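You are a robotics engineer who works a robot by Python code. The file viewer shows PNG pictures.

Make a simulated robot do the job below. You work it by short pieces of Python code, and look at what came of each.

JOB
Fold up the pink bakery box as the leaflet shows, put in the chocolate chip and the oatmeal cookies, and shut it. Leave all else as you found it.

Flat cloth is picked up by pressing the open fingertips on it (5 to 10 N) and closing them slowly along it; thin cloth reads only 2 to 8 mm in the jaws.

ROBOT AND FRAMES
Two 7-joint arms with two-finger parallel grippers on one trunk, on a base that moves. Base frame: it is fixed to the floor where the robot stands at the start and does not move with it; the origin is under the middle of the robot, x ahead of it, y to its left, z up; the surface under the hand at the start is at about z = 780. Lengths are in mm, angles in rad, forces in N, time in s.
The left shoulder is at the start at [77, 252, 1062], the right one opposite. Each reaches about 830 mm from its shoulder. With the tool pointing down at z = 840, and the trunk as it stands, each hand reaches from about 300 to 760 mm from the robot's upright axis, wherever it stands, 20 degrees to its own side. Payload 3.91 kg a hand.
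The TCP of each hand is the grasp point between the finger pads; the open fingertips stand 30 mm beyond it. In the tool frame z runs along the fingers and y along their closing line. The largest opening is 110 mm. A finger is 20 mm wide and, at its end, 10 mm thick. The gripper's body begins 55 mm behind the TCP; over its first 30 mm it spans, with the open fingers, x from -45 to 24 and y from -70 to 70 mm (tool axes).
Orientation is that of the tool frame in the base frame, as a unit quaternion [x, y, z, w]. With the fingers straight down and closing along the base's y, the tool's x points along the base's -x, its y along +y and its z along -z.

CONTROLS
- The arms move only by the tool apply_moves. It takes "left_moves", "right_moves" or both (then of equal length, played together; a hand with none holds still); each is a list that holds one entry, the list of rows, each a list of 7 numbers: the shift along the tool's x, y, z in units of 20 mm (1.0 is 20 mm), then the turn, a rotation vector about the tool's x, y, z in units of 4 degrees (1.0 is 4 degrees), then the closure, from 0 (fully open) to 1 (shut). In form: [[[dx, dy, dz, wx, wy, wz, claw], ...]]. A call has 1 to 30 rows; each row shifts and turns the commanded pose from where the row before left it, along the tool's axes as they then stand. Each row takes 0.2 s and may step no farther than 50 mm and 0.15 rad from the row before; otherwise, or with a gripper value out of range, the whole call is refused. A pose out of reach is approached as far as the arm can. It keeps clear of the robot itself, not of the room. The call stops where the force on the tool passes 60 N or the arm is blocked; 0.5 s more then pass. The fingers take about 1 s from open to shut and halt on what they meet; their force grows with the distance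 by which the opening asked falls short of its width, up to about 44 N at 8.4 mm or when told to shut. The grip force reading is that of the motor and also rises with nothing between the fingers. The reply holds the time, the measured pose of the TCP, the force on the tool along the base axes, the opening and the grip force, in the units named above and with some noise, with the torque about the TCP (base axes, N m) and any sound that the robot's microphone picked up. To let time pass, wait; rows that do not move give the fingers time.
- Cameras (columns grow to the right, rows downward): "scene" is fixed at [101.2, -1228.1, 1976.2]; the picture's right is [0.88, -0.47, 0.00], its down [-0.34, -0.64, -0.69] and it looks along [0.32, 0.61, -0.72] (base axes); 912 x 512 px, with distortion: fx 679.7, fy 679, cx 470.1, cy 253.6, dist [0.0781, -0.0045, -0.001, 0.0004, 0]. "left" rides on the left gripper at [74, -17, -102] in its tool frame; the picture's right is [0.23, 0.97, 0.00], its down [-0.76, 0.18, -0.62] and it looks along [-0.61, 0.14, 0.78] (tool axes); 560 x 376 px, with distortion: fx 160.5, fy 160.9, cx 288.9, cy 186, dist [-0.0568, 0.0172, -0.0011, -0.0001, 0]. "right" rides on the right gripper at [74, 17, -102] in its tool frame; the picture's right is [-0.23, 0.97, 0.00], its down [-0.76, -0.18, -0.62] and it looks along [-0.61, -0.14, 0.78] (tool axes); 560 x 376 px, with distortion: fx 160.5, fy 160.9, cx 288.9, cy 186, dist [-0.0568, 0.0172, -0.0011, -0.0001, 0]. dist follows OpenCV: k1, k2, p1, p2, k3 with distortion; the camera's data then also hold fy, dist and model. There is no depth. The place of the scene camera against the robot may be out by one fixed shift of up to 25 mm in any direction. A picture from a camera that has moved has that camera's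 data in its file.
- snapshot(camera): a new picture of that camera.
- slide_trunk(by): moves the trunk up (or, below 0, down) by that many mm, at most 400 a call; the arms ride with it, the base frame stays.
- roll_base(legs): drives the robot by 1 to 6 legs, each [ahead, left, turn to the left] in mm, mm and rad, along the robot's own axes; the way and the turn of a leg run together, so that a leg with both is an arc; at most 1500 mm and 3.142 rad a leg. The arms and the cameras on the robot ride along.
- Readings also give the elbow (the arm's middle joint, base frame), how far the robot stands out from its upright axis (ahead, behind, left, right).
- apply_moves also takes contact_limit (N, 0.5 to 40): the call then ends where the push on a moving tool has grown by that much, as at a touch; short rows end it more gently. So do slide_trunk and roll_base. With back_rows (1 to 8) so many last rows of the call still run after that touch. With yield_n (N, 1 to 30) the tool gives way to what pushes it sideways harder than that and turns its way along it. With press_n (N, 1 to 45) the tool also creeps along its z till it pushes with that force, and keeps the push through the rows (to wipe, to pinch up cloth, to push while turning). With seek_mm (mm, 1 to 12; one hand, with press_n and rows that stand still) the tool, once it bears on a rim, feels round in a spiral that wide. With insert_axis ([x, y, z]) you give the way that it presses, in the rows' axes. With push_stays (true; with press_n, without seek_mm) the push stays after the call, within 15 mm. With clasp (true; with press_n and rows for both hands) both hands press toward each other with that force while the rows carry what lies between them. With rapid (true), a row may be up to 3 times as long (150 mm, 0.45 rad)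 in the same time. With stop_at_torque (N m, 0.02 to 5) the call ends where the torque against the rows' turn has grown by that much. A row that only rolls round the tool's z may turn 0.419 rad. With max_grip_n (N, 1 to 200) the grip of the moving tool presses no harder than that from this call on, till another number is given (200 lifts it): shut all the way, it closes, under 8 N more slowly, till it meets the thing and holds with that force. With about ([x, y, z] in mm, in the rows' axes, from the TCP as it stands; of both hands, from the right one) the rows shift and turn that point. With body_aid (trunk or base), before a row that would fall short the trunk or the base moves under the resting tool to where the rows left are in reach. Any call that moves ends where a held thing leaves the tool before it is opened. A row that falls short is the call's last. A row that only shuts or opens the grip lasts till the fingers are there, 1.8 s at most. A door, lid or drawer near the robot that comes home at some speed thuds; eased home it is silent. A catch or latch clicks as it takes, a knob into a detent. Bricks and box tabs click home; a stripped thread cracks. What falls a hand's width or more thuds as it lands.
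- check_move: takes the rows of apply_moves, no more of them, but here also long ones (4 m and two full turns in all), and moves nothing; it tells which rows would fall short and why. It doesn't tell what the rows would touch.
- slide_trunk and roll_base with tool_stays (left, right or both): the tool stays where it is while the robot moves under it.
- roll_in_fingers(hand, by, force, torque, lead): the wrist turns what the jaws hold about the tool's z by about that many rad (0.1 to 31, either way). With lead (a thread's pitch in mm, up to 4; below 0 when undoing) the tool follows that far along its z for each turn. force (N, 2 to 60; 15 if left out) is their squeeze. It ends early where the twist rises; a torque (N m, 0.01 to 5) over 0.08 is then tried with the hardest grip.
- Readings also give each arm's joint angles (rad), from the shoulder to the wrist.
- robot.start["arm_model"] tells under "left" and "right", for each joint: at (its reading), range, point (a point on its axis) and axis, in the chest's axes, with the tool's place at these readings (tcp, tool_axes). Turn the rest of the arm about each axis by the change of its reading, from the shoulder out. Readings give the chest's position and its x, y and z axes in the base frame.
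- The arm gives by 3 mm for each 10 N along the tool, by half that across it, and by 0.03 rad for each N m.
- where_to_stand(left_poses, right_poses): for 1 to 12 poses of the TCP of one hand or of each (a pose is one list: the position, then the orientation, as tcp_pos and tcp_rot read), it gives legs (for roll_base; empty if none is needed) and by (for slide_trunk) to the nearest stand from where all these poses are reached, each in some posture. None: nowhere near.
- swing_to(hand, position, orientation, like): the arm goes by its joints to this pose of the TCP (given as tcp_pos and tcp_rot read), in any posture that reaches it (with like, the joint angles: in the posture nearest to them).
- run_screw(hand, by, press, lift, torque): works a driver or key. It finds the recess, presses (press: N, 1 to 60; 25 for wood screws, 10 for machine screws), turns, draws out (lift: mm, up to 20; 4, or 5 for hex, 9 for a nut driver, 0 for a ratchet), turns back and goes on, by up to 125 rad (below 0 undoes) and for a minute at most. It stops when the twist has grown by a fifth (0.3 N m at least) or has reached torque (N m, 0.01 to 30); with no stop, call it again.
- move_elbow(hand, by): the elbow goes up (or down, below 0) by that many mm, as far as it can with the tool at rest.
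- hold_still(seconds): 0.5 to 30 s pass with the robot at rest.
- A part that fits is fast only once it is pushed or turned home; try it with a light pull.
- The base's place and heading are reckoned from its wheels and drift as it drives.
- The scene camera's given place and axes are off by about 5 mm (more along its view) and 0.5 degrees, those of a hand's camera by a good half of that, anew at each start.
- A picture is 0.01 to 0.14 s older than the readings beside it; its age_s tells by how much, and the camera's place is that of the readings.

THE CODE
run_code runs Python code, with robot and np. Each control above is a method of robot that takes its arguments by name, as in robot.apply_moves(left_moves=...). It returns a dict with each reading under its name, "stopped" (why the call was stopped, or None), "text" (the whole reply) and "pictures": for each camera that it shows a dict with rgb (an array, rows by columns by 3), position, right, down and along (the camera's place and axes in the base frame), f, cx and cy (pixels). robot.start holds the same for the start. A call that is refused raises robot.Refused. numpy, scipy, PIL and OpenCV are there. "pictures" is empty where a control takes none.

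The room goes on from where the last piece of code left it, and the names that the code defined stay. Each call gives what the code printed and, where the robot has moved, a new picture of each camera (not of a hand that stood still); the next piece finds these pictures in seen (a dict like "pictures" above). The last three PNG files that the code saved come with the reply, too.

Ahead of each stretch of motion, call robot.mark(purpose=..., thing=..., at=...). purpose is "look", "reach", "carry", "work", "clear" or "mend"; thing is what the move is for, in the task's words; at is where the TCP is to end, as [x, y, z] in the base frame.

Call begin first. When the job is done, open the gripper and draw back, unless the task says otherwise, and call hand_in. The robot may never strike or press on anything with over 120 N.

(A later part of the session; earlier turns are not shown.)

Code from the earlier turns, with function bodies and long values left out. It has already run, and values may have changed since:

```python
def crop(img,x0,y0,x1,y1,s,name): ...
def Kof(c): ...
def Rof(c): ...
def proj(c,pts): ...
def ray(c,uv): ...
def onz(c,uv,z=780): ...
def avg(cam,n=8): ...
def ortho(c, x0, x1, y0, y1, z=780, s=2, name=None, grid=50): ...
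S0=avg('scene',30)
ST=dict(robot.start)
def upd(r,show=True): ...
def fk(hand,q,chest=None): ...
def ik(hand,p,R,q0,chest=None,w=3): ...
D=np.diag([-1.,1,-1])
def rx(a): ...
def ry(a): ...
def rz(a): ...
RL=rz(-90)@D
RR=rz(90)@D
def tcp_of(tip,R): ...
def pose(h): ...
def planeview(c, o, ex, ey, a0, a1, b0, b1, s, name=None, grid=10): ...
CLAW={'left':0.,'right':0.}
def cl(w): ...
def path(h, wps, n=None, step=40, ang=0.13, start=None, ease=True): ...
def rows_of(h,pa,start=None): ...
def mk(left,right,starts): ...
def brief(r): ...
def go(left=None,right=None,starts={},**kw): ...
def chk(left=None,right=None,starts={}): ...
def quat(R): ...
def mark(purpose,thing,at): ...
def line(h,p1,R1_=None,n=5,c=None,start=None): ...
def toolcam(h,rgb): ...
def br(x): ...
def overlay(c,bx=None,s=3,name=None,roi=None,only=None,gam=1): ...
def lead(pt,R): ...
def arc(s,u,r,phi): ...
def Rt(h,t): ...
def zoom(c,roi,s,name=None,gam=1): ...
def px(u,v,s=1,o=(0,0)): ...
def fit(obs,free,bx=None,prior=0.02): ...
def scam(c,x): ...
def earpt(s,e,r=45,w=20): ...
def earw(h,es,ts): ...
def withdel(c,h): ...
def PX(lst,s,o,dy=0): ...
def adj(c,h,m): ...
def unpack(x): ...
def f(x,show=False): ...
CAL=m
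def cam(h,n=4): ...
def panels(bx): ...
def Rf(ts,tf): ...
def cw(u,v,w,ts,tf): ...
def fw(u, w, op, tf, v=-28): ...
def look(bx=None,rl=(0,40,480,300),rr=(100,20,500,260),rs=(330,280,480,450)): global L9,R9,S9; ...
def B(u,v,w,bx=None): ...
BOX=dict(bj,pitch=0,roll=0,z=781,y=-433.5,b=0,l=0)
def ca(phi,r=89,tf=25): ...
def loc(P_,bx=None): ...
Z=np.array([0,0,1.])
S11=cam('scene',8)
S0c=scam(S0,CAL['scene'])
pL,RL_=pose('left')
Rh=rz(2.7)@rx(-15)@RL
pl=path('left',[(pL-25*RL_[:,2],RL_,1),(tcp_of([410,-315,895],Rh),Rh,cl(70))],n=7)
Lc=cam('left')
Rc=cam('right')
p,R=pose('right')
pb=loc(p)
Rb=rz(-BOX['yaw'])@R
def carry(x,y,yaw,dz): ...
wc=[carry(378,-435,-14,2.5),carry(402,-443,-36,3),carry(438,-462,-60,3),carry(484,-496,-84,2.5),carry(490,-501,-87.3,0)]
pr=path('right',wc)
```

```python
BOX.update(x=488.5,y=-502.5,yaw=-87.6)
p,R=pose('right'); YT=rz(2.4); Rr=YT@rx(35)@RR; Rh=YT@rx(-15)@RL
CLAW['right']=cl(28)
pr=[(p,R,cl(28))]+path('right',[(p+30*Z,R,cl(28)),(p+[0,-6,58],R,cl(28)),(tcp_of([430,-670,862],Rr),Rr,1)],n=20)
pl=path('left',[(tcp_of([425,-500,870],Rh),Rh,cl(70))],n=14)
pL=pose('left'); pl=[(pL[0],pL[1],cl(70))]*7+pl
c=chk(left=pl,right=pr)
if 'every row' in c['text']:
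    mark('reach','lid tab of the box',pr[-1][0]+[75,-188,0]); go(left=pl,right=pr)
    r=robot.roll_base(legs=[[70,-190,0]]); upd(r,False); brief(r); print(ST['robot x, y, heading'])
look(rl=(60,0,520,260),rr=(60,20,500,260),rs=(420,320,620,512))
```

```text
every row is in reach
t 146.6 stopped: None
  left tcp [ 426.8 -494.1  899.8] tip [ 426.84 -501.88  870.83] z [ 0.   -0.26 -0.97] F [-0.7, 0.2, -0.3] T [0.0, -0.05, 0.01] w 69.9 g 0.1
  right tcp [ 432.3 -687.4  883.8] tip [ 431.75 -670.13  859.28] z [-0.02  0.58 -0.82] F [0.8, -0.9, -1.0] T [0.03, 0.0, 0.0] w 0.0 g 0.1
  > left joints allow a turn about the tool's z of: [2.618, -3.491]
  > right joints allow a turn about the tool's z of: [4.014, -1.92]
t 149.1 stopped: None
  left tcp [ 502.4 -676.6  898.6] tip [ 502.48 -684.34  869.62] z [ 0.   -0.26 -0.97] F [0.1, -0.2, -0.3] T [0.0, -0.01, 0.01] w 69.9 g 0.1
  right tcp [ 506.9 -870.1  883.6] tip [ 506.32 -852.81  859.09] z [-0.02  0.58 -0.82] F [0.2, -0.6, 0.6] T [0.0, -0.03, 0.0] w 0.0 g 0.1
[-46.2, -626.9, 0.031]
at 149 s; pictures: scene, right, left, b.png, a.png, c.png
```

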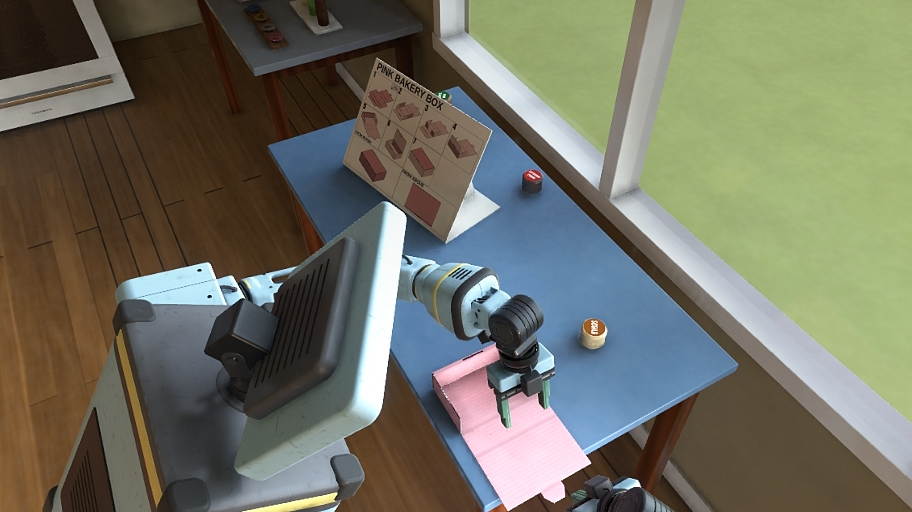

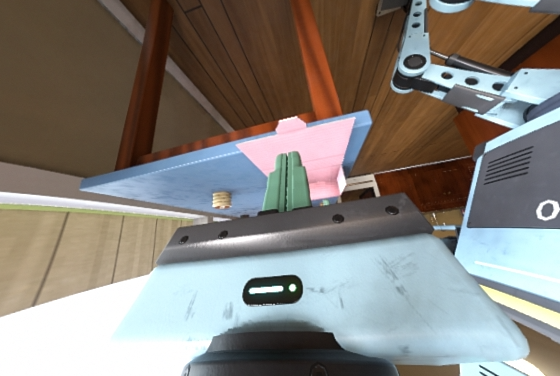

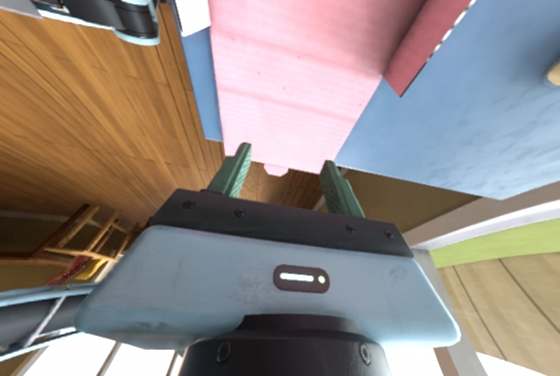

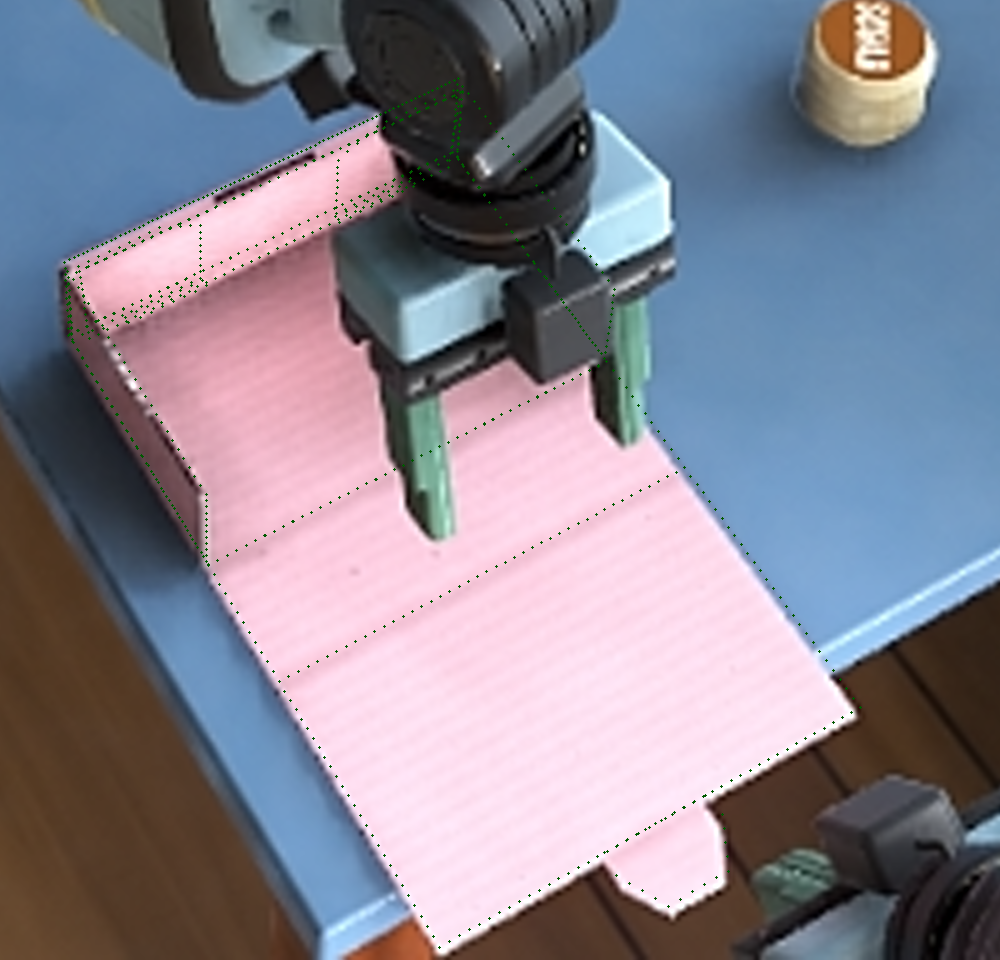

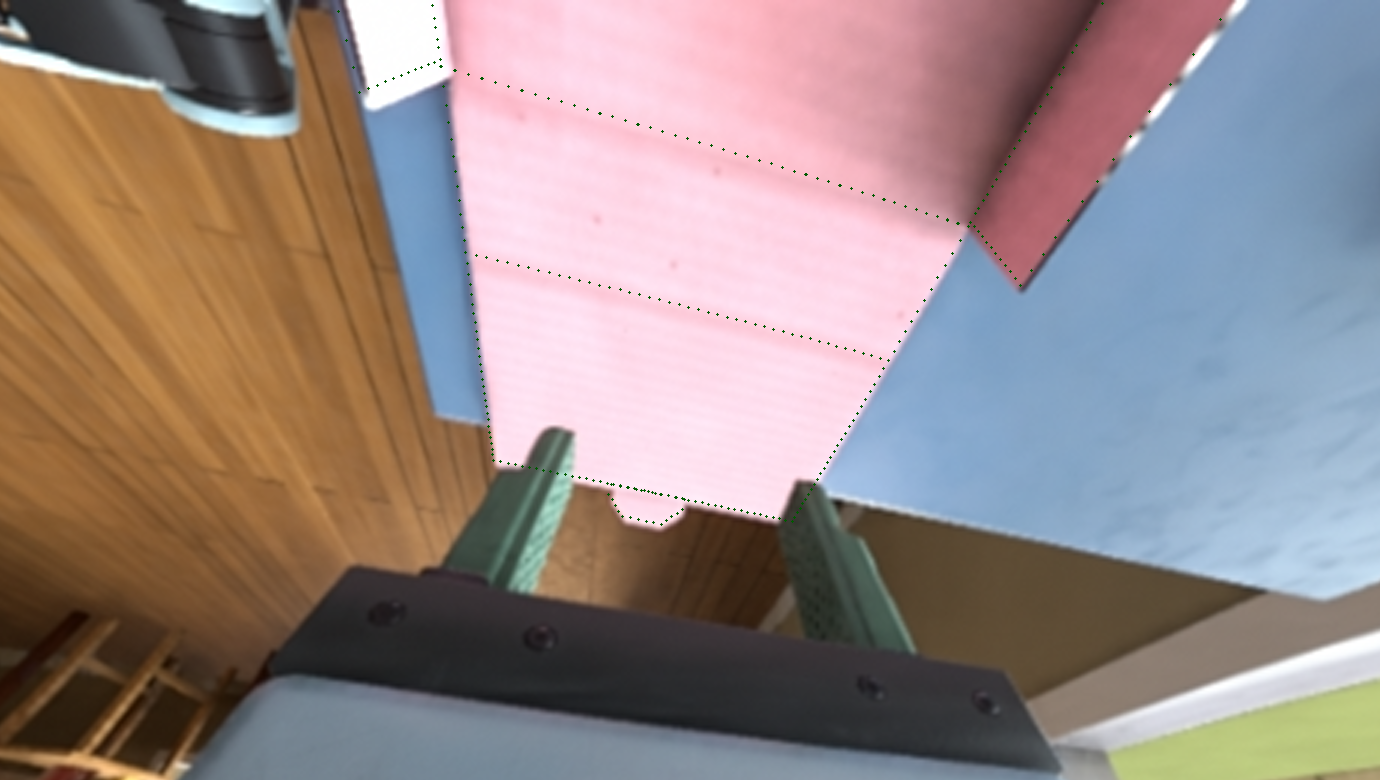

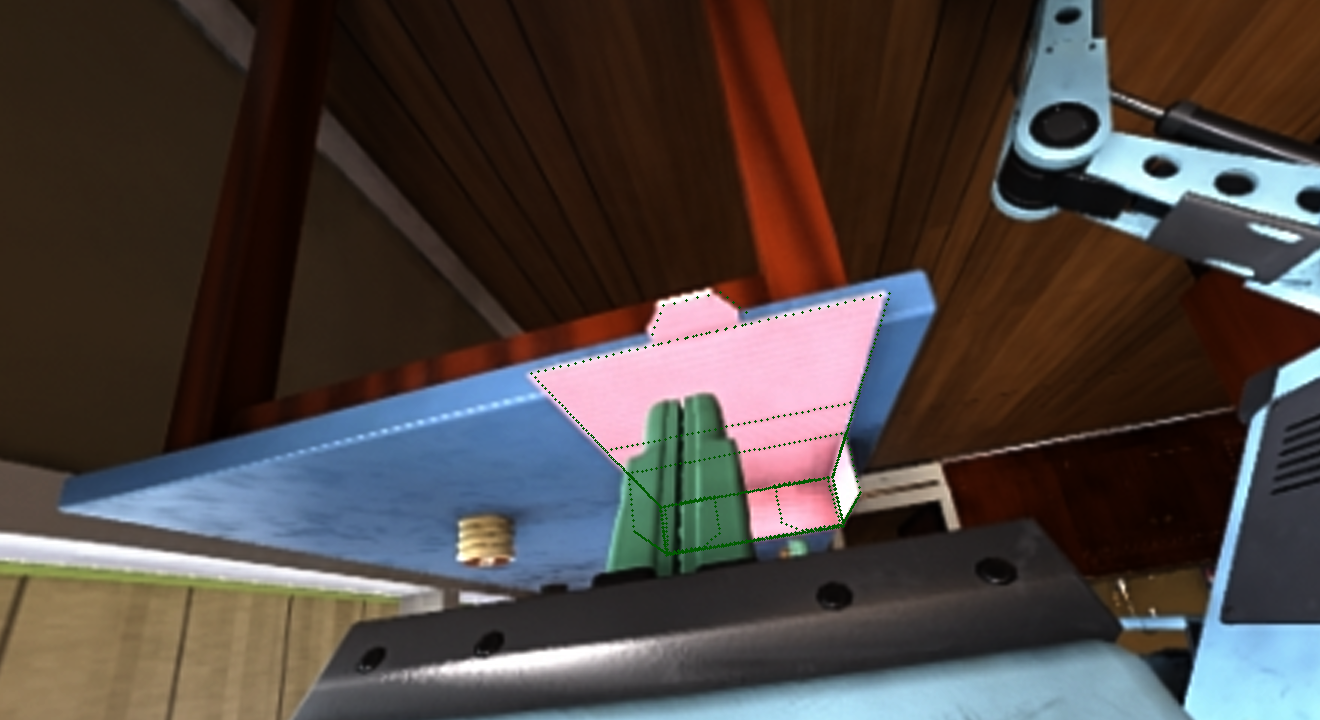

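```python
BOX.update(x=489,y=-503.5,yaw=-87.7); YT=rz(2.3)
def RRt(t): return rz(BOX['yaw']+90)@rx(t)@RR
def RLt(t): return rz(BOX['yaw']+90)@rx(-t)@RL
def lw(u,w,t,v=0): return (lead(B(u,v,w),RRt(t)),RRt(t),1)
def ta(phi,t,r=20): return lw(284.3+r*np.cos(np.radians(phi)),r*np.sin(np.radians(phi)),t)
pl=path('left',[(tcp_of(B(202,0,10),RLt(15)),RLt(15),cl(70))],n=8)
pr=path('right',[lw(323,15,35),lw(321,-9,35),lw(312,-15,35)],n=8)
c=chk(left=pl,right=pr)
if 'every row' in c['text']:
    mark('reach','lid tab of the box',pr[-1][0]); go(left=pl,right=pr)
    p,R=pose('left'); mark('work','lid of the box',tcp_of(B(204,0,3),R)); go(left=[(p,R,cl(70))]*4,press_n=10,push_stays=True)
    mark('work','lid tab of the box',lw(263.5,5.5,8)[0])
    pr=path('right',[lw(305,-8,35),ta(0,35),ta(25,35),ta(55,33),ta(85,28),ta(110,22),ta(130,15,21)],n=14); c=chk(right=pr)
    if 'every row' in c['text']: go(right=pr)
BOX.update(tab=130); look(rl=(160,60,420,220),rr=(160,60,420,220),rs=(450,380,620,512))
```

```text
every row is in reach
t 151.1 stopped: None
  left tcp [ 498.6 -698.   819.5] tip [ 498.88 -705.86  790.55] z [ 0.01 -0.26 -0.97] F [-0.5, -0.5, -0.6] T [-0.01, -0.01, -0.03] w 69.9 g 0.1
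  right tcp [ 503.4 -840.1  784. ] tip [ 502.61 -822.99  759.37] z [-0.03  0.57 -0.82] F [0.1, 0.5, 0.0] T [-0.01, 0.03, 0.01] w 0.0 g 0.1
  > left joints allow a turn about the tool's z of: [2.618, -3.491]
  > right joints allow a turn about the tool's z of: [4.189, -1.92]
t 152.3 stopped: None
  left tcp [ 498.3 -701.4  813.6] tip [ 498.58 -709.26  784.65] z [ 0.01 -0.26 -0.97] F [1.4, 3.3, 11.0] T [0.12, 0.03, -0.03] w 69.9 g 0.1
  right tcp [ 503.5 -840.2  784.3] tip [ 502.9  -823.08  759.67] z [-0.02  0.57 -0.82] F [0.1, -1.0, 0.4] T [0.01, -0.01, 0.02] w 0.0 g 0.1
  > left_mean force: [0.24, 1.88, 5.39]
  > left_still pressing with: 10
  > right_mean force: [0.06, -0.06, -0.2]
  > left joints allow a turn about the tool's z of: [2.618, -3.491]
every row is in reach
t 155.4 stopped: None
  left tcp [ 498.3 -701.4  813.6] tip [ 498.58 -709.26  784.65] z [ 0.01 -0.26 -0.97] F [0.2, 2.8, 9.7] T [0.09, 0.01, -0.01] w 69.9 g 0.0
  right tcp [ 499.3 -792.5  824.3] tip [ 499.   -784.64  795.35] z [-0.01  0.26 -0.96] F [0.8, -0.6, 0.5] T [-0.03, 0.02, -0.03] w 0.0 g 0.2
  > left_still pressing with: 10
  > right joints allow a turn about the tool's z of: [3.665, -2.269]
at 155 s; pictures: scene, right, left, b.png, a.png, c.png
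```

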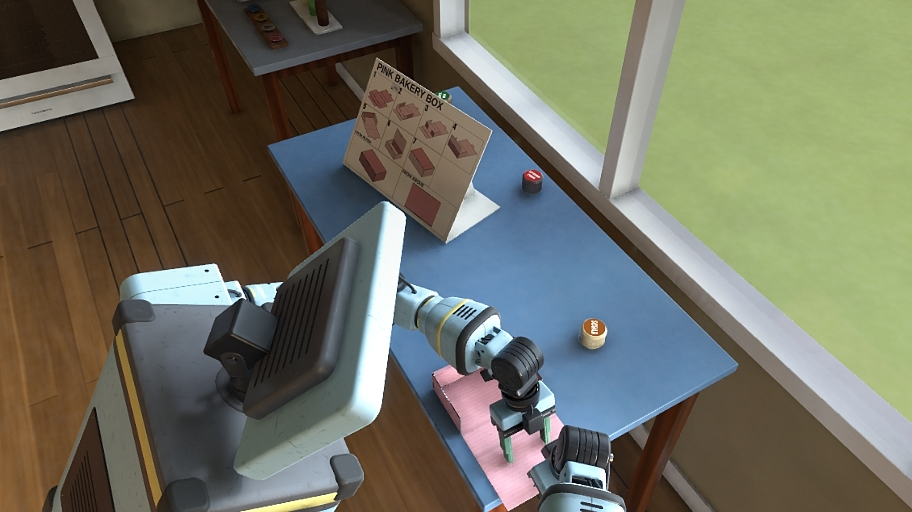

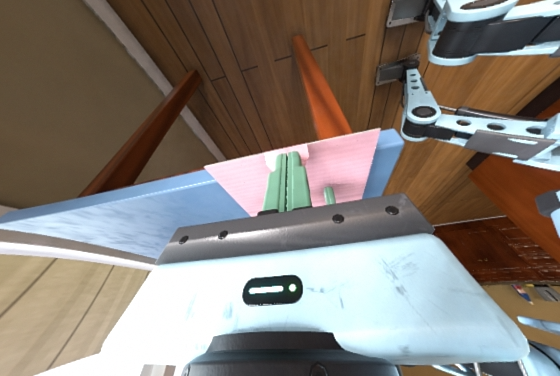

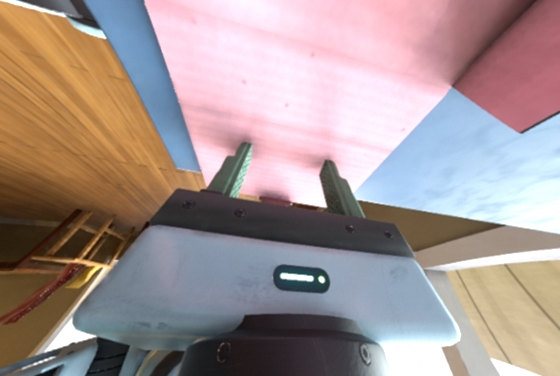

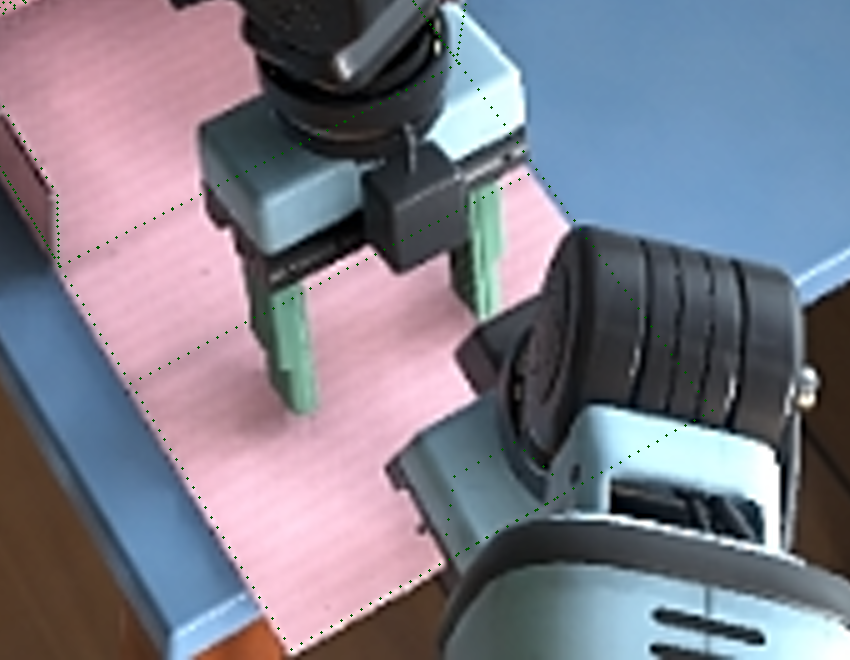

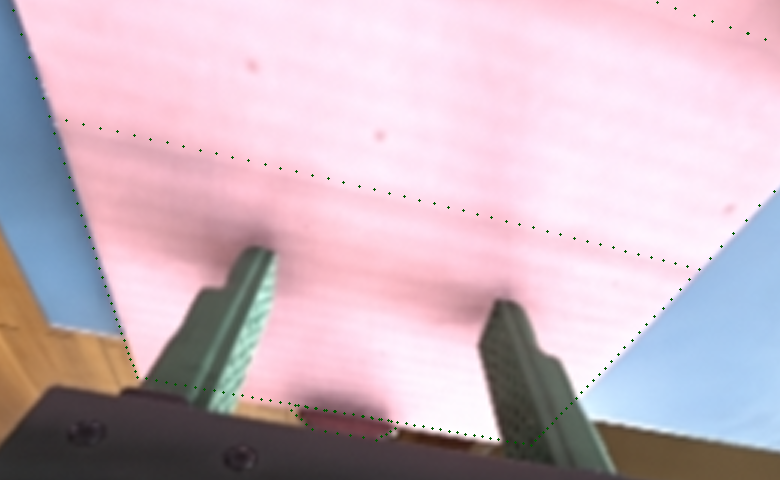

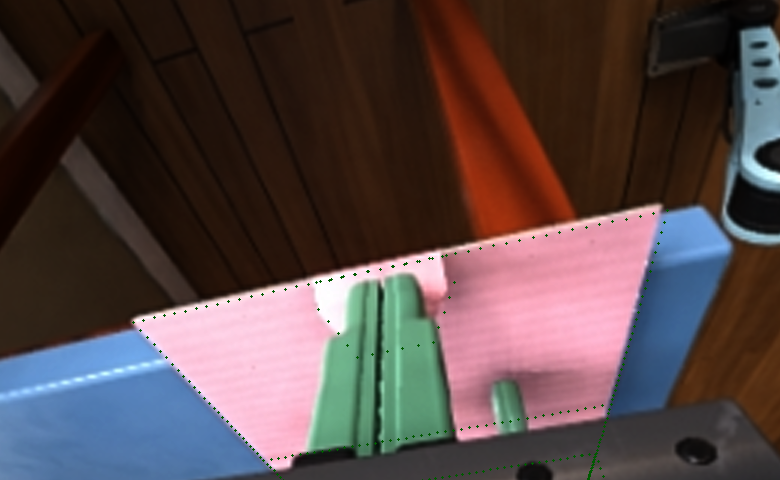

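```python
BOX.update(x=489.5,y=-504.5)
go(right=path('right',[lw(266.5,11.5,11),lw(263.5,6,8)],n=7,ease=False),contact_limit=4)
pr=path('right',[ta(132,13,21),ta(95,20),lw(302,13,27,-8),lw(297,8,33,-52),lw(294,-10,35,-55),lw(285,-16,35,-55)],n=14)
pL,RL_=pose('left'); cmdL=(pL+3.5*RL_[:,2],RL_)
pl=path('left',[(pL-22*RL_[:,2],RL_,cl(70)),(tcp_of(B(120,0,30),RLt(20)),RLt(20),cl(80)),(tcp_of(B(52,0,24),RLt(22)),RLt(22),cl(90)),(tcp_of(B(47,0,13),RLt(22)),RLt(22),cl(90))],n=10,start=cmdL)
c=chk(right=pr)
if 'every row' in c['text']:
    mark('reach','lid of the box',pr[-1][0]); go(right=pr)
    c=chk(left=pl,starts={'left':cmdL})
    if 'every row' in c['text']:
        mark('reach','box floor',pl[-1][0]); go(left=pl,starts={'left':cmdL})
        p,R=pose('left'); mark('work','box floor',tcp_of(B(50,0,4),R)); go(left=[(p,R,cl(90))]*5,press_n=10,push_stays=True)
BOX.update(tab=88); look(rl=(100,40,480,220),rr=(160,60,420,220),rs=(420,340,620,512))
```

```text
t 157.2 stopped: None
  left tcp [ 498.3 -701.5  813.6] tip [ 498.58 -709.36  784.65] z [ 0.01 -0.26 -0.97] F [0.3, 3.4, 9.4] T [0.13, -0.01, 0.0] w 69.9 g 0.0
  right tcp [ 500.7 -781.7  815.3] tip [ 500.5  -777.6   785.58] z [-0.01  0.14 -0.99] F [0.2, -1.0, 0.3] T [0.02, -0.05, 0.0] w 0.0 g 0.1
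  > left_still pressing with: 10
  > right joints allow a turn about the tool's z of: [3.665, -2.269]
every row is in reach
t 160.5 stopped: None
  left tcp [ 498.3 -701.5  813.6] tip [ 498.58 -709.36  784.65] z [ 0.01 -0.26 -0.97] F [0.2, 3.5, 10.0] T [0.1, 0.01, 0.0] w 69.9 g 0.1
  right tcp [ 447.6 -815.6  783.2] tip [ 446.91 -798.52  758.55] z [-0.02  0.57 -0.82] F [-0.2, 0.3, 0.0] T [-0.01, 0.0, 0.0] w 0.0 g 0.0
  > left_still pressing with: 10
  > right joints allow a turn about the tool's z of: [3.84, -2.094]
every row is in reach
t 162.9 stopped: None
  left tcp [ 491.3 -539.5  822. ] tip [ 491.7  -550.58  794.12] z [ 0.01 -0.37 -0.93] F [-0.4, 0.5, -0.6] T [0.01, 0.04, -0.01] w 90.0 g 0.0
  right tcp [ 447.5 -815.8  783.2] tip [ 446.79 -798.64  758.6 ] z [-0.02  0.57 -0.82] F [-0.5, 0.6, 0.2] T [0.0, 0.0, 0.04] w 0.0 g 0.1
  > left joints allow a turn about the tool's z of: [2.443, -3.491]
t 164.0 stopped: None
  left tcp [ 492.1 -544.7  812.9] tip [ 492.54 -555.74  785.01] z [ 0.01 -0.37 -0.93] F [-2.4, 3.6, 10.4] T [0.11, 0.08, 0.02] w 90.1 g 0.1
  right tcp [ 447.  -816.3  783.2] tip [ 446.39 -799.15  758.59] z [-0.02  0.57 -0.82] F [-0.4, 0.0, 0.0] T [0.01, 0.0, -0.03] w 0.0 g 0.0
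  > left_mean force: [-0.48, 1.48, 4.12]
  > left_still pressing with: 10
  > right_mean force: [-0.15, 0.15, 0.12]
  > left joints allow a turn about the tool's z of: [2.443, -3.84]
at 164 s; pictures: scene, right, left, b.png, a.png, c.png
```

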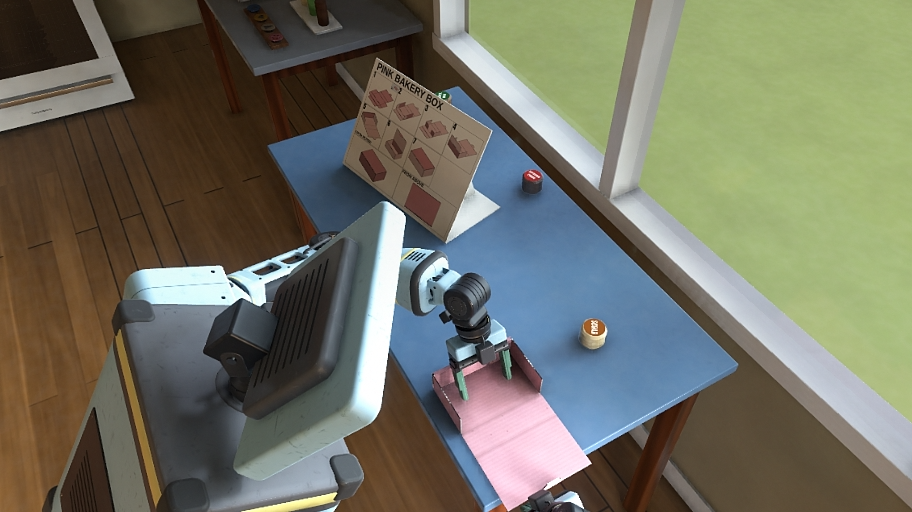

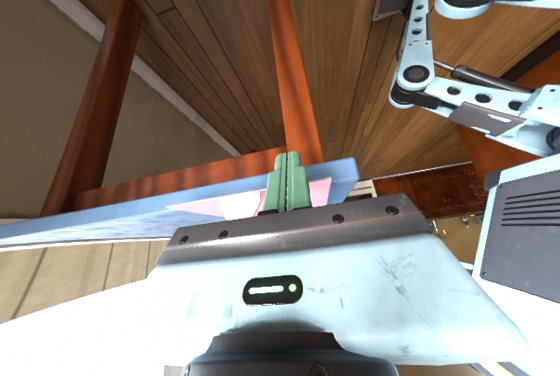

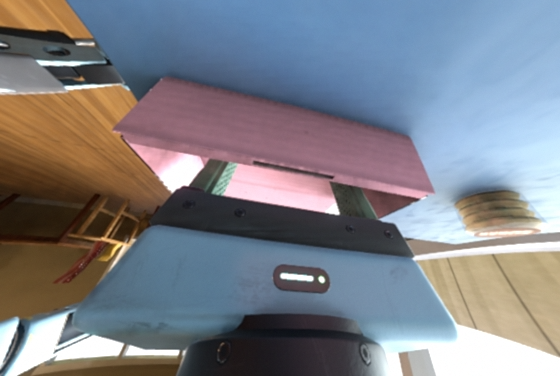

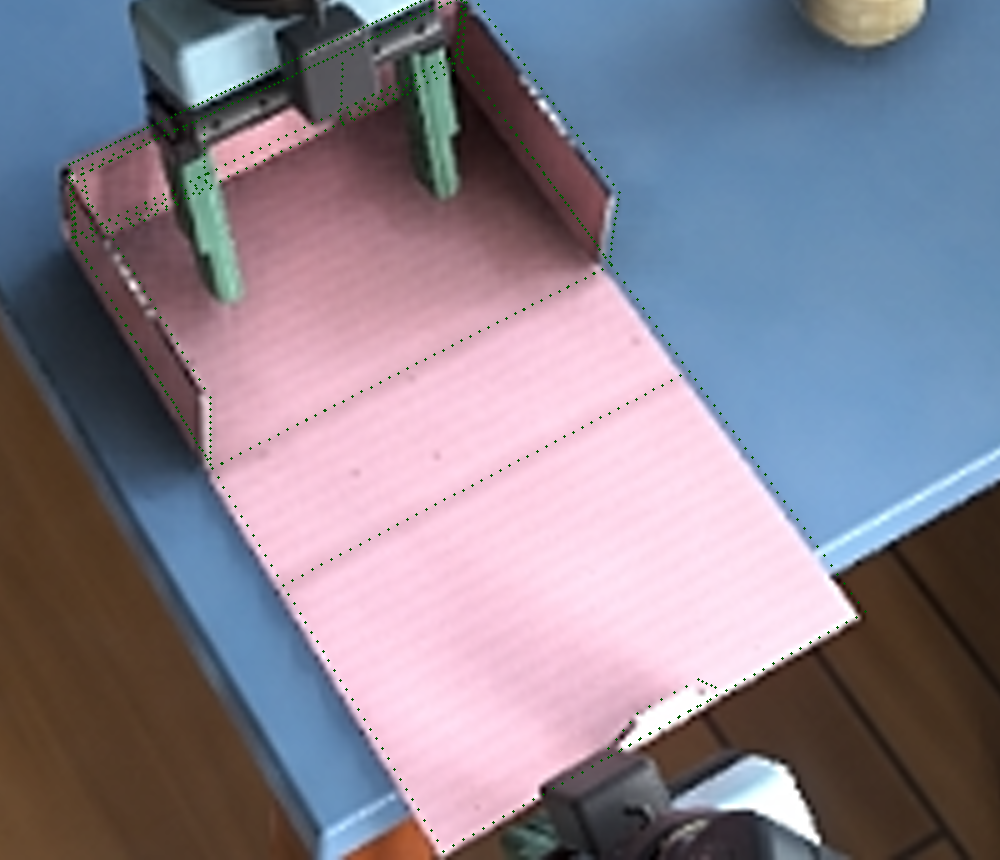

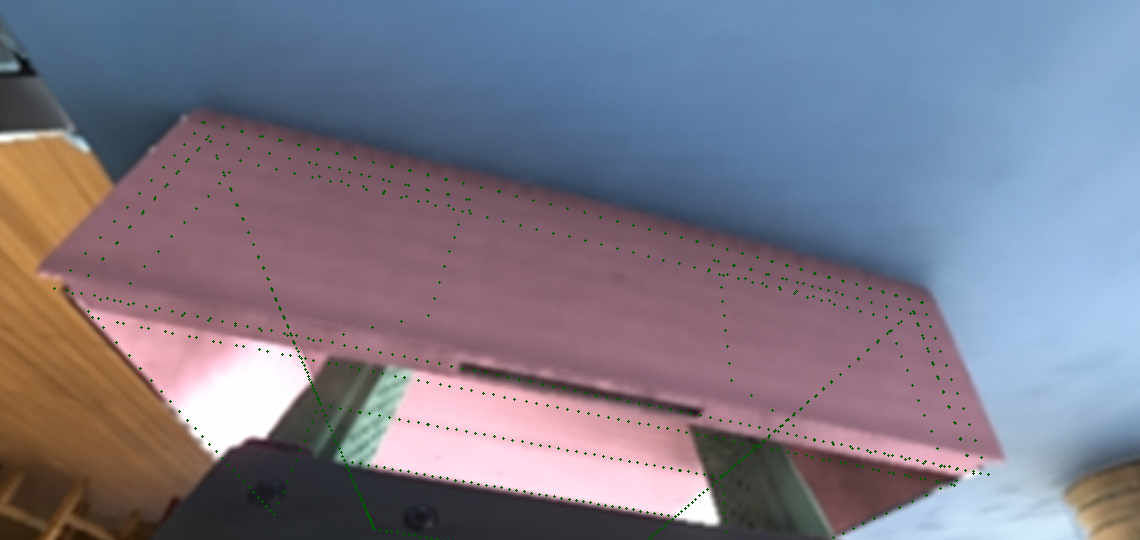

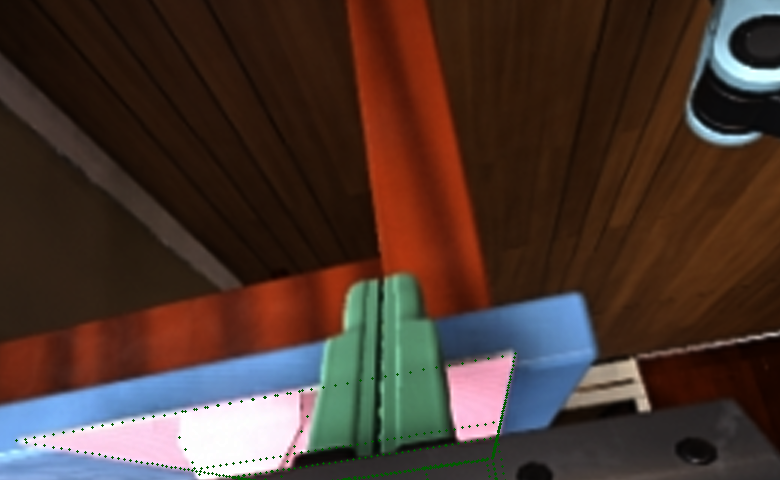

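```python
def la(phi,r,t,v=-55): return lw(116.5+r*np.cos(np.radians(phi)),r*np.sin(np.radians(phi)),t,v)
w=[lw(274,-7,35,-55),la(5,154,35),la(20,153,35),la(35,152,36),la(48,150,39),la(60,138,43),la(71,114,46,-50),la(80,90,48,-46)]
pr=path('right',w,n=20); c=chk(right=pr)
if 'every row' in c['text']:
    mark('work','back wall and lid of the box',la(90,70,48,-44)[0]); go(right=pr)
    go(right=path('right',[la(85,77,48,-45),la(90,70,48,-44)],n=6,ease=False),contact_limit=4)
BOX.update(b=88,l=10,tab=90); look(rl=(100,40,480,260),rr=(60,60,500,300),rs=(420,320,620,512))
```

```text
every row is in reach
t 168.4 stopped: None
  left tcp [ 492.4 -545.   812.9] tip [ 492.84 -556.04  785.01] z [ 0.01 -0.37 -0.93] F [-1.3, 3.2, 9.3] T [0.09, 0.08, -0.06] w 90.0 g 0.1
  right tcp [ 449.2 -667.8  884. ] tip [ 448.06 -645.59  863.87] z [-0.04  0.74 -0.67] F [0.0, -0.4, 0.4] T [0.0, 0.01, -0.06] w 0.0 g 0.0
  > left_still pressing with: 10
  > right joints allow a turn about the tool's z of: [3.665, -2.443]
t 170.1 stopped: None
  left tcp [ 492.4 -545.   812.9] tip [ 492.84 -556.04  785.01] z [ 0.01 -0.37 -0.93] F [0.0, 2.8, 9.5] T [0.13, 0.11, 0.01] w 90.0 g 0.0
  right tcp [ 452.8 -650.1  864.1] tip [ 451.96 -627.7   844.16] z [-0.03  0.75 -0.66] F [-0.4, -1.3, 0.5] T [0.03, 0.01, 0.0] w 0.0 g 0.1
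  > left_still pressing with: 10
  > right joints allow a turn about the tool's z of: [3.665, -2.269]
at 170 s; pictures: scene, right, b.png, a.png, c.png
```

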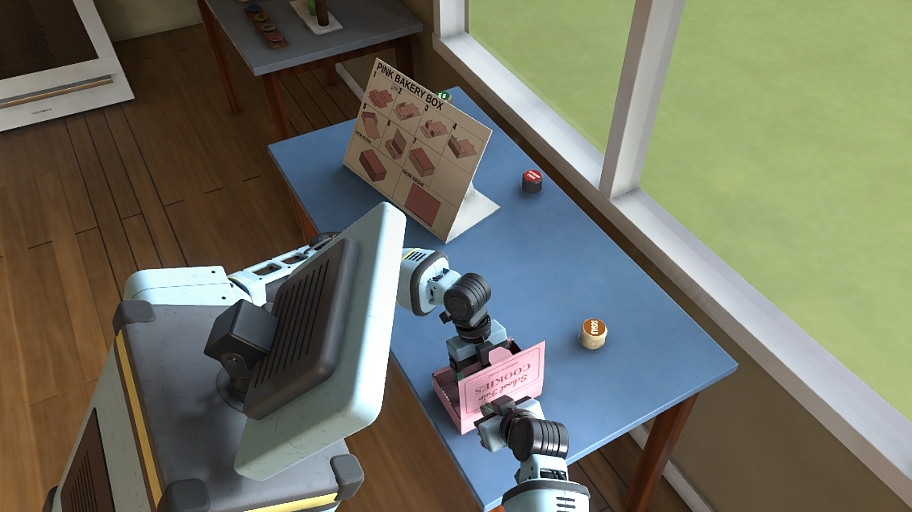

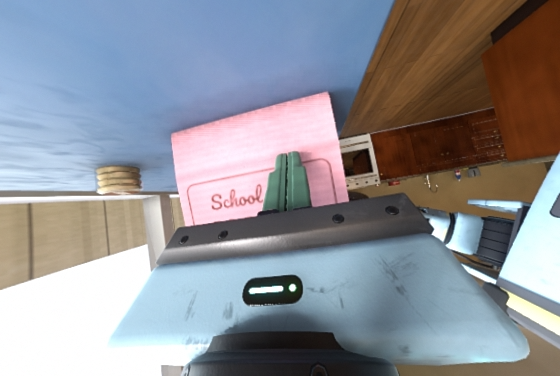

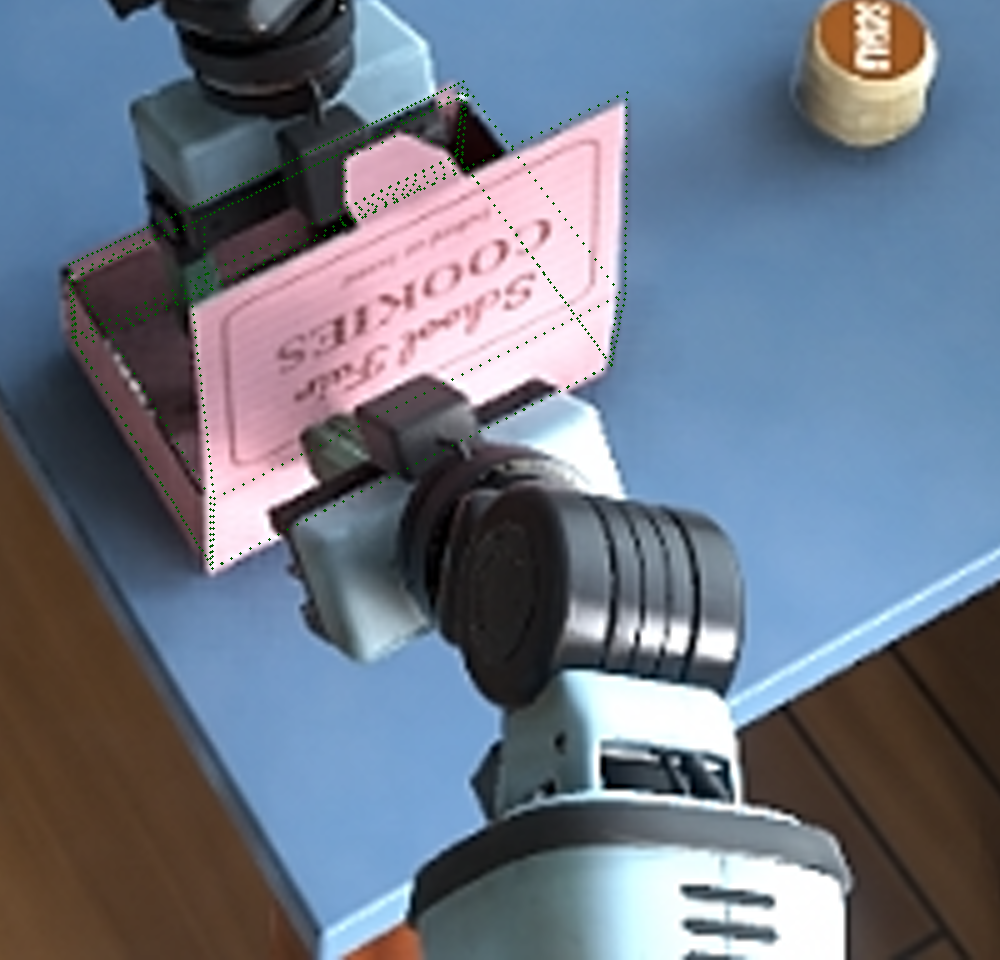

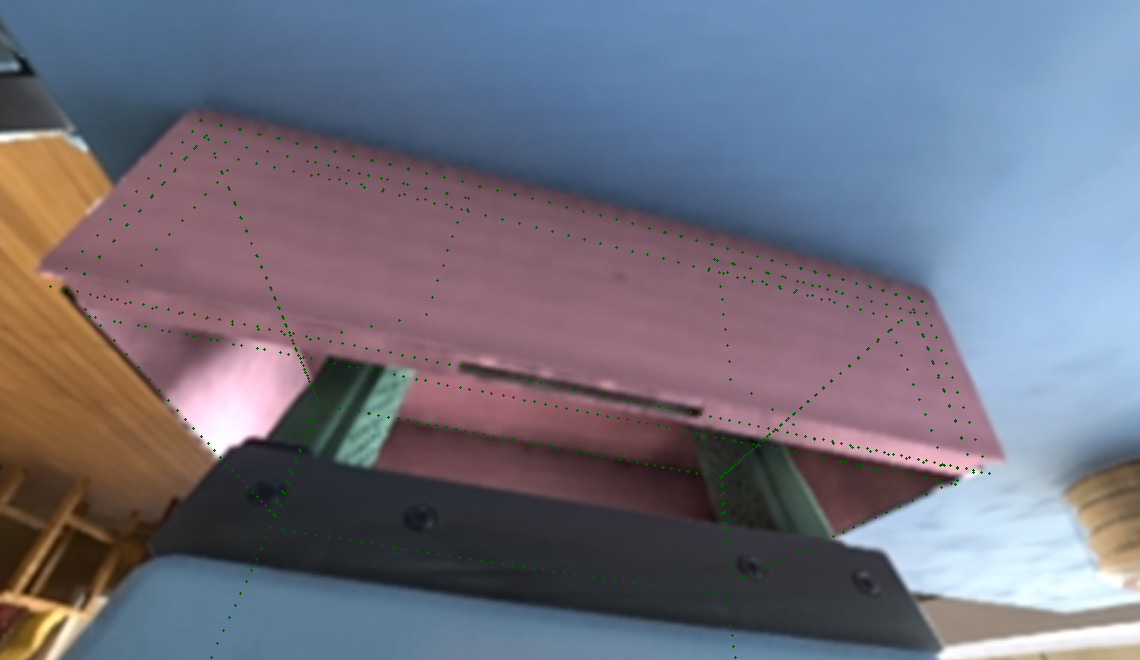

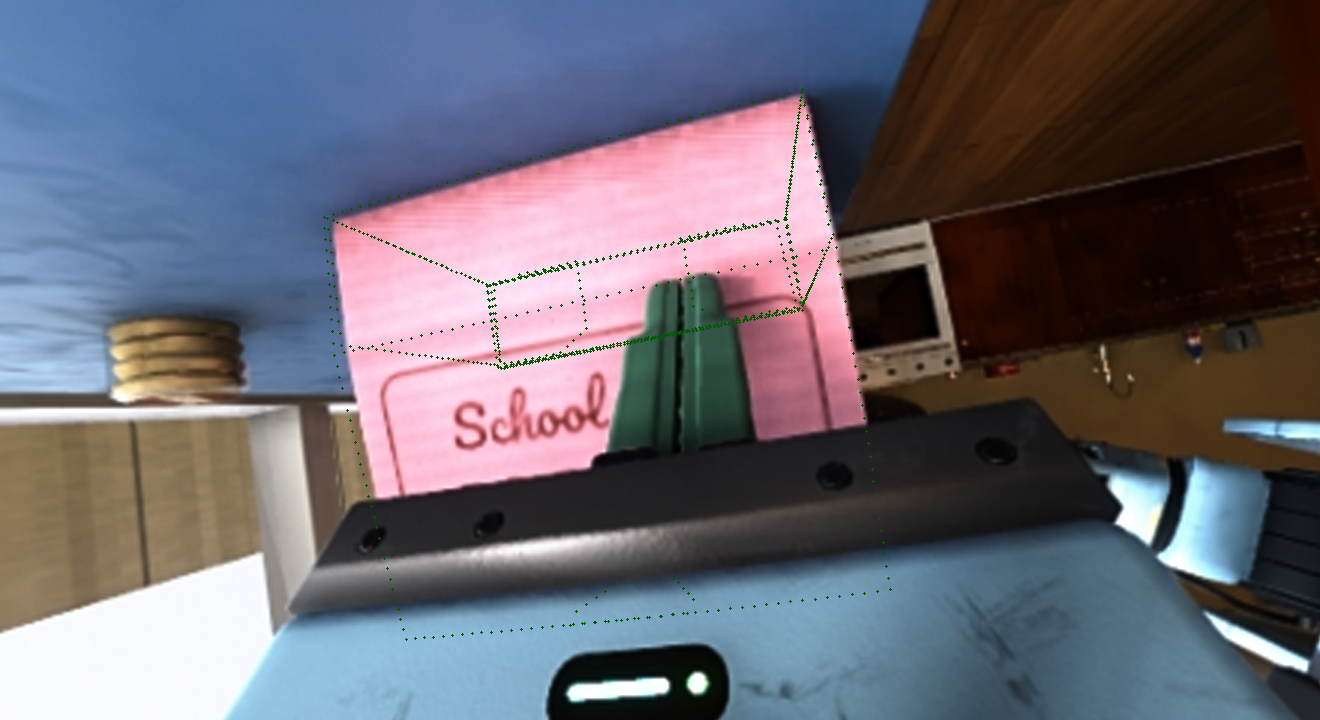

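```python
pr=path('right',[la(76,84,48,-46),la(60,118,47,-52),la(47,152,42,-60),la(42,182,36,-75)],n=10)
c=chk(right=pr)
if 'every row' in c['text']:
    mark('clear','lid of the box',pr[-1][0]); go(right=pr)
Rtr=rz(1.8)@D; Rtl=rz(-8)@ry(-25)@D
pL,RL_=pose('left'); cmdL=(pL+3.5*RL_[:,2],RL_); p,R=pose('right')
pl=path('left',[(pL-35*RL_[:,2]+[0,-4,0],RL_,cl(90)),(pL-75*RL_[:,2]+[0,-8,0],RL_,cl(90)),(tcp_of([345,-420,925],Rtl),Rtl,cl(90))],n=22,start=cmdL)
pr=path('right',[(p+[-45,-35,5],R,1),(tcp_of([300,-965,915],Rtr),Rtr,cl(90))],n=22)
c=chk(left=pl,right=pr,starts={'left':cmdL})
if 'every row' in c['text']:
    mark('reach','oatmeal and chocolate chip cookies',pl[-1][0]); go(left=pl,right=pr,starts={'left':cmdL})
S12=cam('scene',8); BOX.update(b=48,l=4); overlay(S12,s=5,roi=(420,320,620,512),name='b.png');
```

```text
every row is in reach
t 173.3 stopped: None
  left tcp [ 492.4 -545.1  812.9] tip [ 492.88 -556.17  785.02] z [ 0.02 -0.37 -0.93] F [-0.6, 2.6, 9.8] T [0.06, 0.11, -0.03] w 90.0 g 0.1
  right tcp [ 426.5 -787.7  921. ] tip [ 425.84 -770.15  896.68] z [-0.02  0.59 -0.81] F [-0.4, 0.1, 0.2] T [0.01, 0.0, 0.04] w 0.0 g 0.0
  > left_still pressing with: 10
  > right joints allow a turn about the tool's z of: [3.665, -2.443]
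left hand would fall short: row 21, 22 (row 21: joint 4 at its end (1 is at the shoulder); short by 6.0 mm and 0.035 rad; the last pose is in reach with the trunk moved by -100.0 mm; with body_aid the robot looks for a place from which the rows are in reach)
at 173 s; pictures: scene, right, b.png
```

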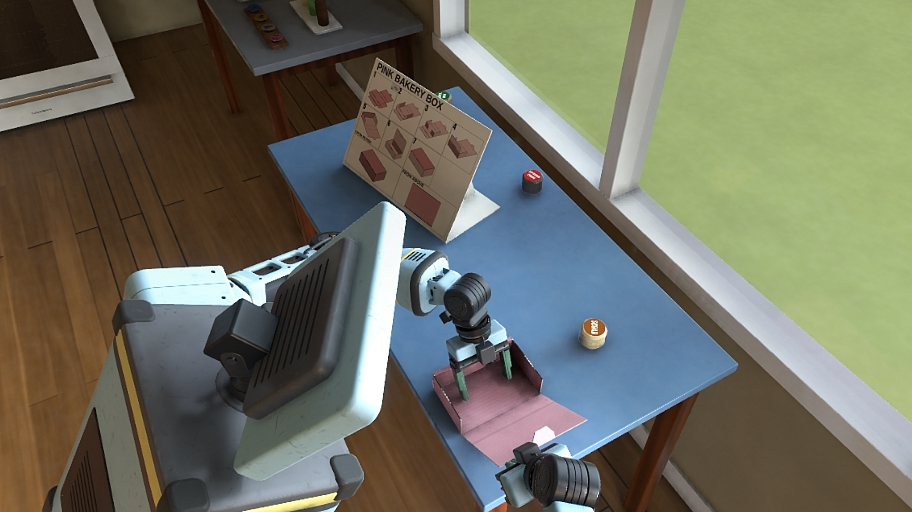

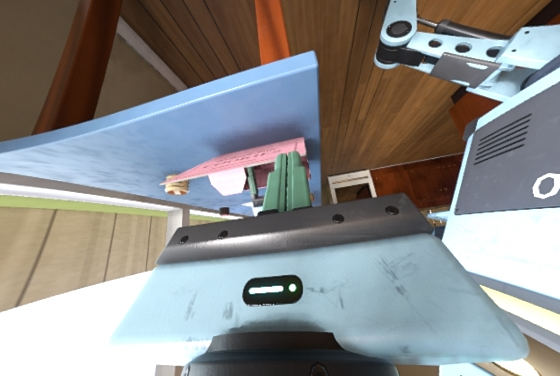

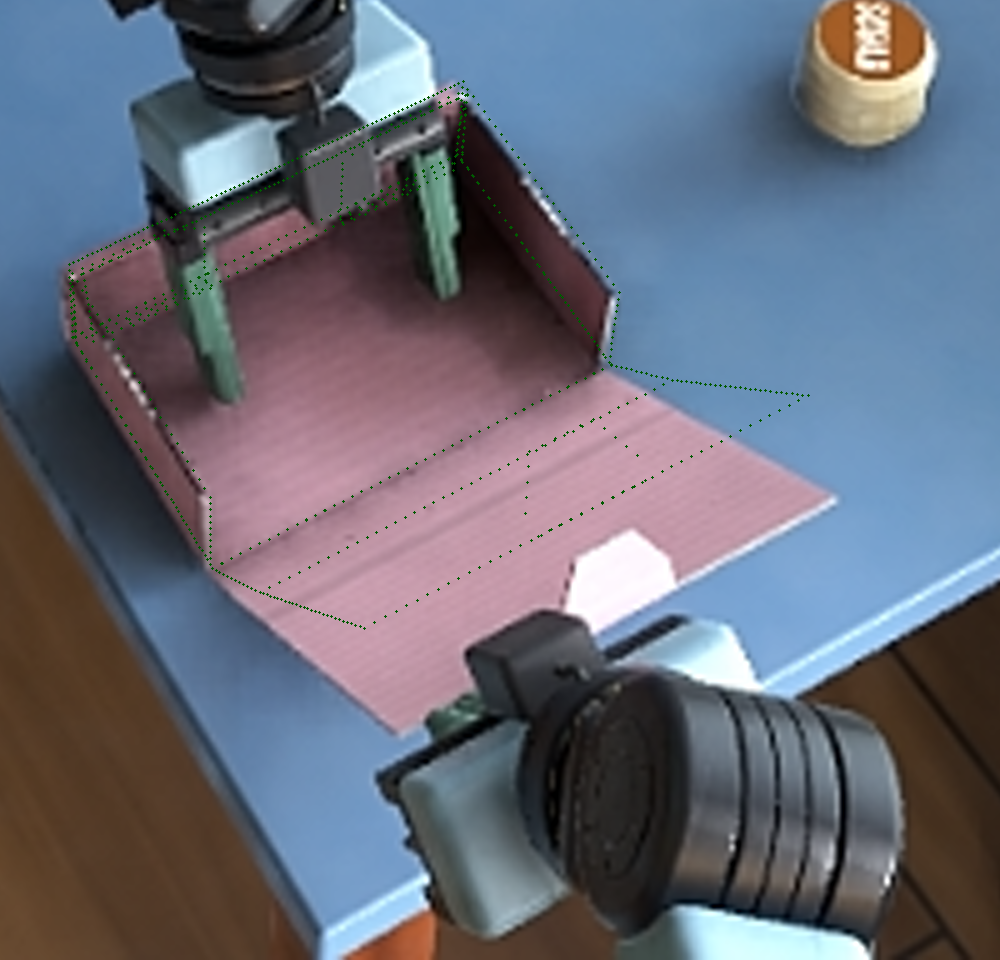

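```python
pl=path('left',[(pL-35*RL_[:,2]+[0,-4,0],RL_,cl(90)),(pL-75*RL_[:,2]+[0,-8,0],RL_,cl(90)),(tcp_of([378,-420,935],Rtl),Rtl,cl(90))],n=22,start=cmdL)
pr=path('right',[(p+[-20,-40,-3],R,1),(tcp_of([300,-965,915],Rtr),Rtr,cl(90))],n=22)
c=chk(left=pl,right=pr,starts={'left':cmdL})
if 'every row' in c['text']:
    mark('reach','oatmeal and chocolate chip cookies',pl[-1][0]); go(left=pl,right=pr,starts={'left':cmdL})
S12=cam('scene',8); BOX.update(b=36,l=0); overlay(S12,s=5,roi=(420,320,620,512),name='b.png');
nrm=np.array([0.958,0.286,0]); tng=np.array([-0.286,0.958,0])
for uv_,b0_ in(([377,57.2],[476,247.6,780]),([492,130.6],[596.2,-154.6,780])):
    d=ray(S0c,[uv_])[0]; t=(np.array(b0_)-S0c['position'])@tng/(d@tng); print(S0c['position']+t*d)
print(ST['stands out'],ST['left_elbow'],ST['right_elbow'])
```

```text
every row is in reach
t 178.2 stopped: None
  left tcp [ 366.3 -416.1  959.2] tip [ 378.97 -417.98  932.07] z [ 0.42 -0.06 -0.9 ] F [-0.3, 0.3, -0.3] T [0.01, -0.01, -0.01] w 90.0 g 0.1
  right tcp [ 300.2 -963.7  942.6] tip [ 300.14 -963.7   912.6 ] z [-0. -0. -1.] F [0.1, -0.7, -1.4] T [0.03, -0.02, 0.0] w 90.2 g 0.1
  > left joints allow a turn about the tool's z of: [4.189, -1.745]
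  > right joints allow a turn about the tool's z of: [1.92, -4.014]
[ 621.51  291.04 1039.48]
[ 736.08 -112.84 1041.28]
[448.0, 312.0, 573.0, 649.0] [234.6, -120.1, 1022.1] [118.7, -1203.9, 1058.8]
at 178 s; pictures: scene, right, left, b.png
```

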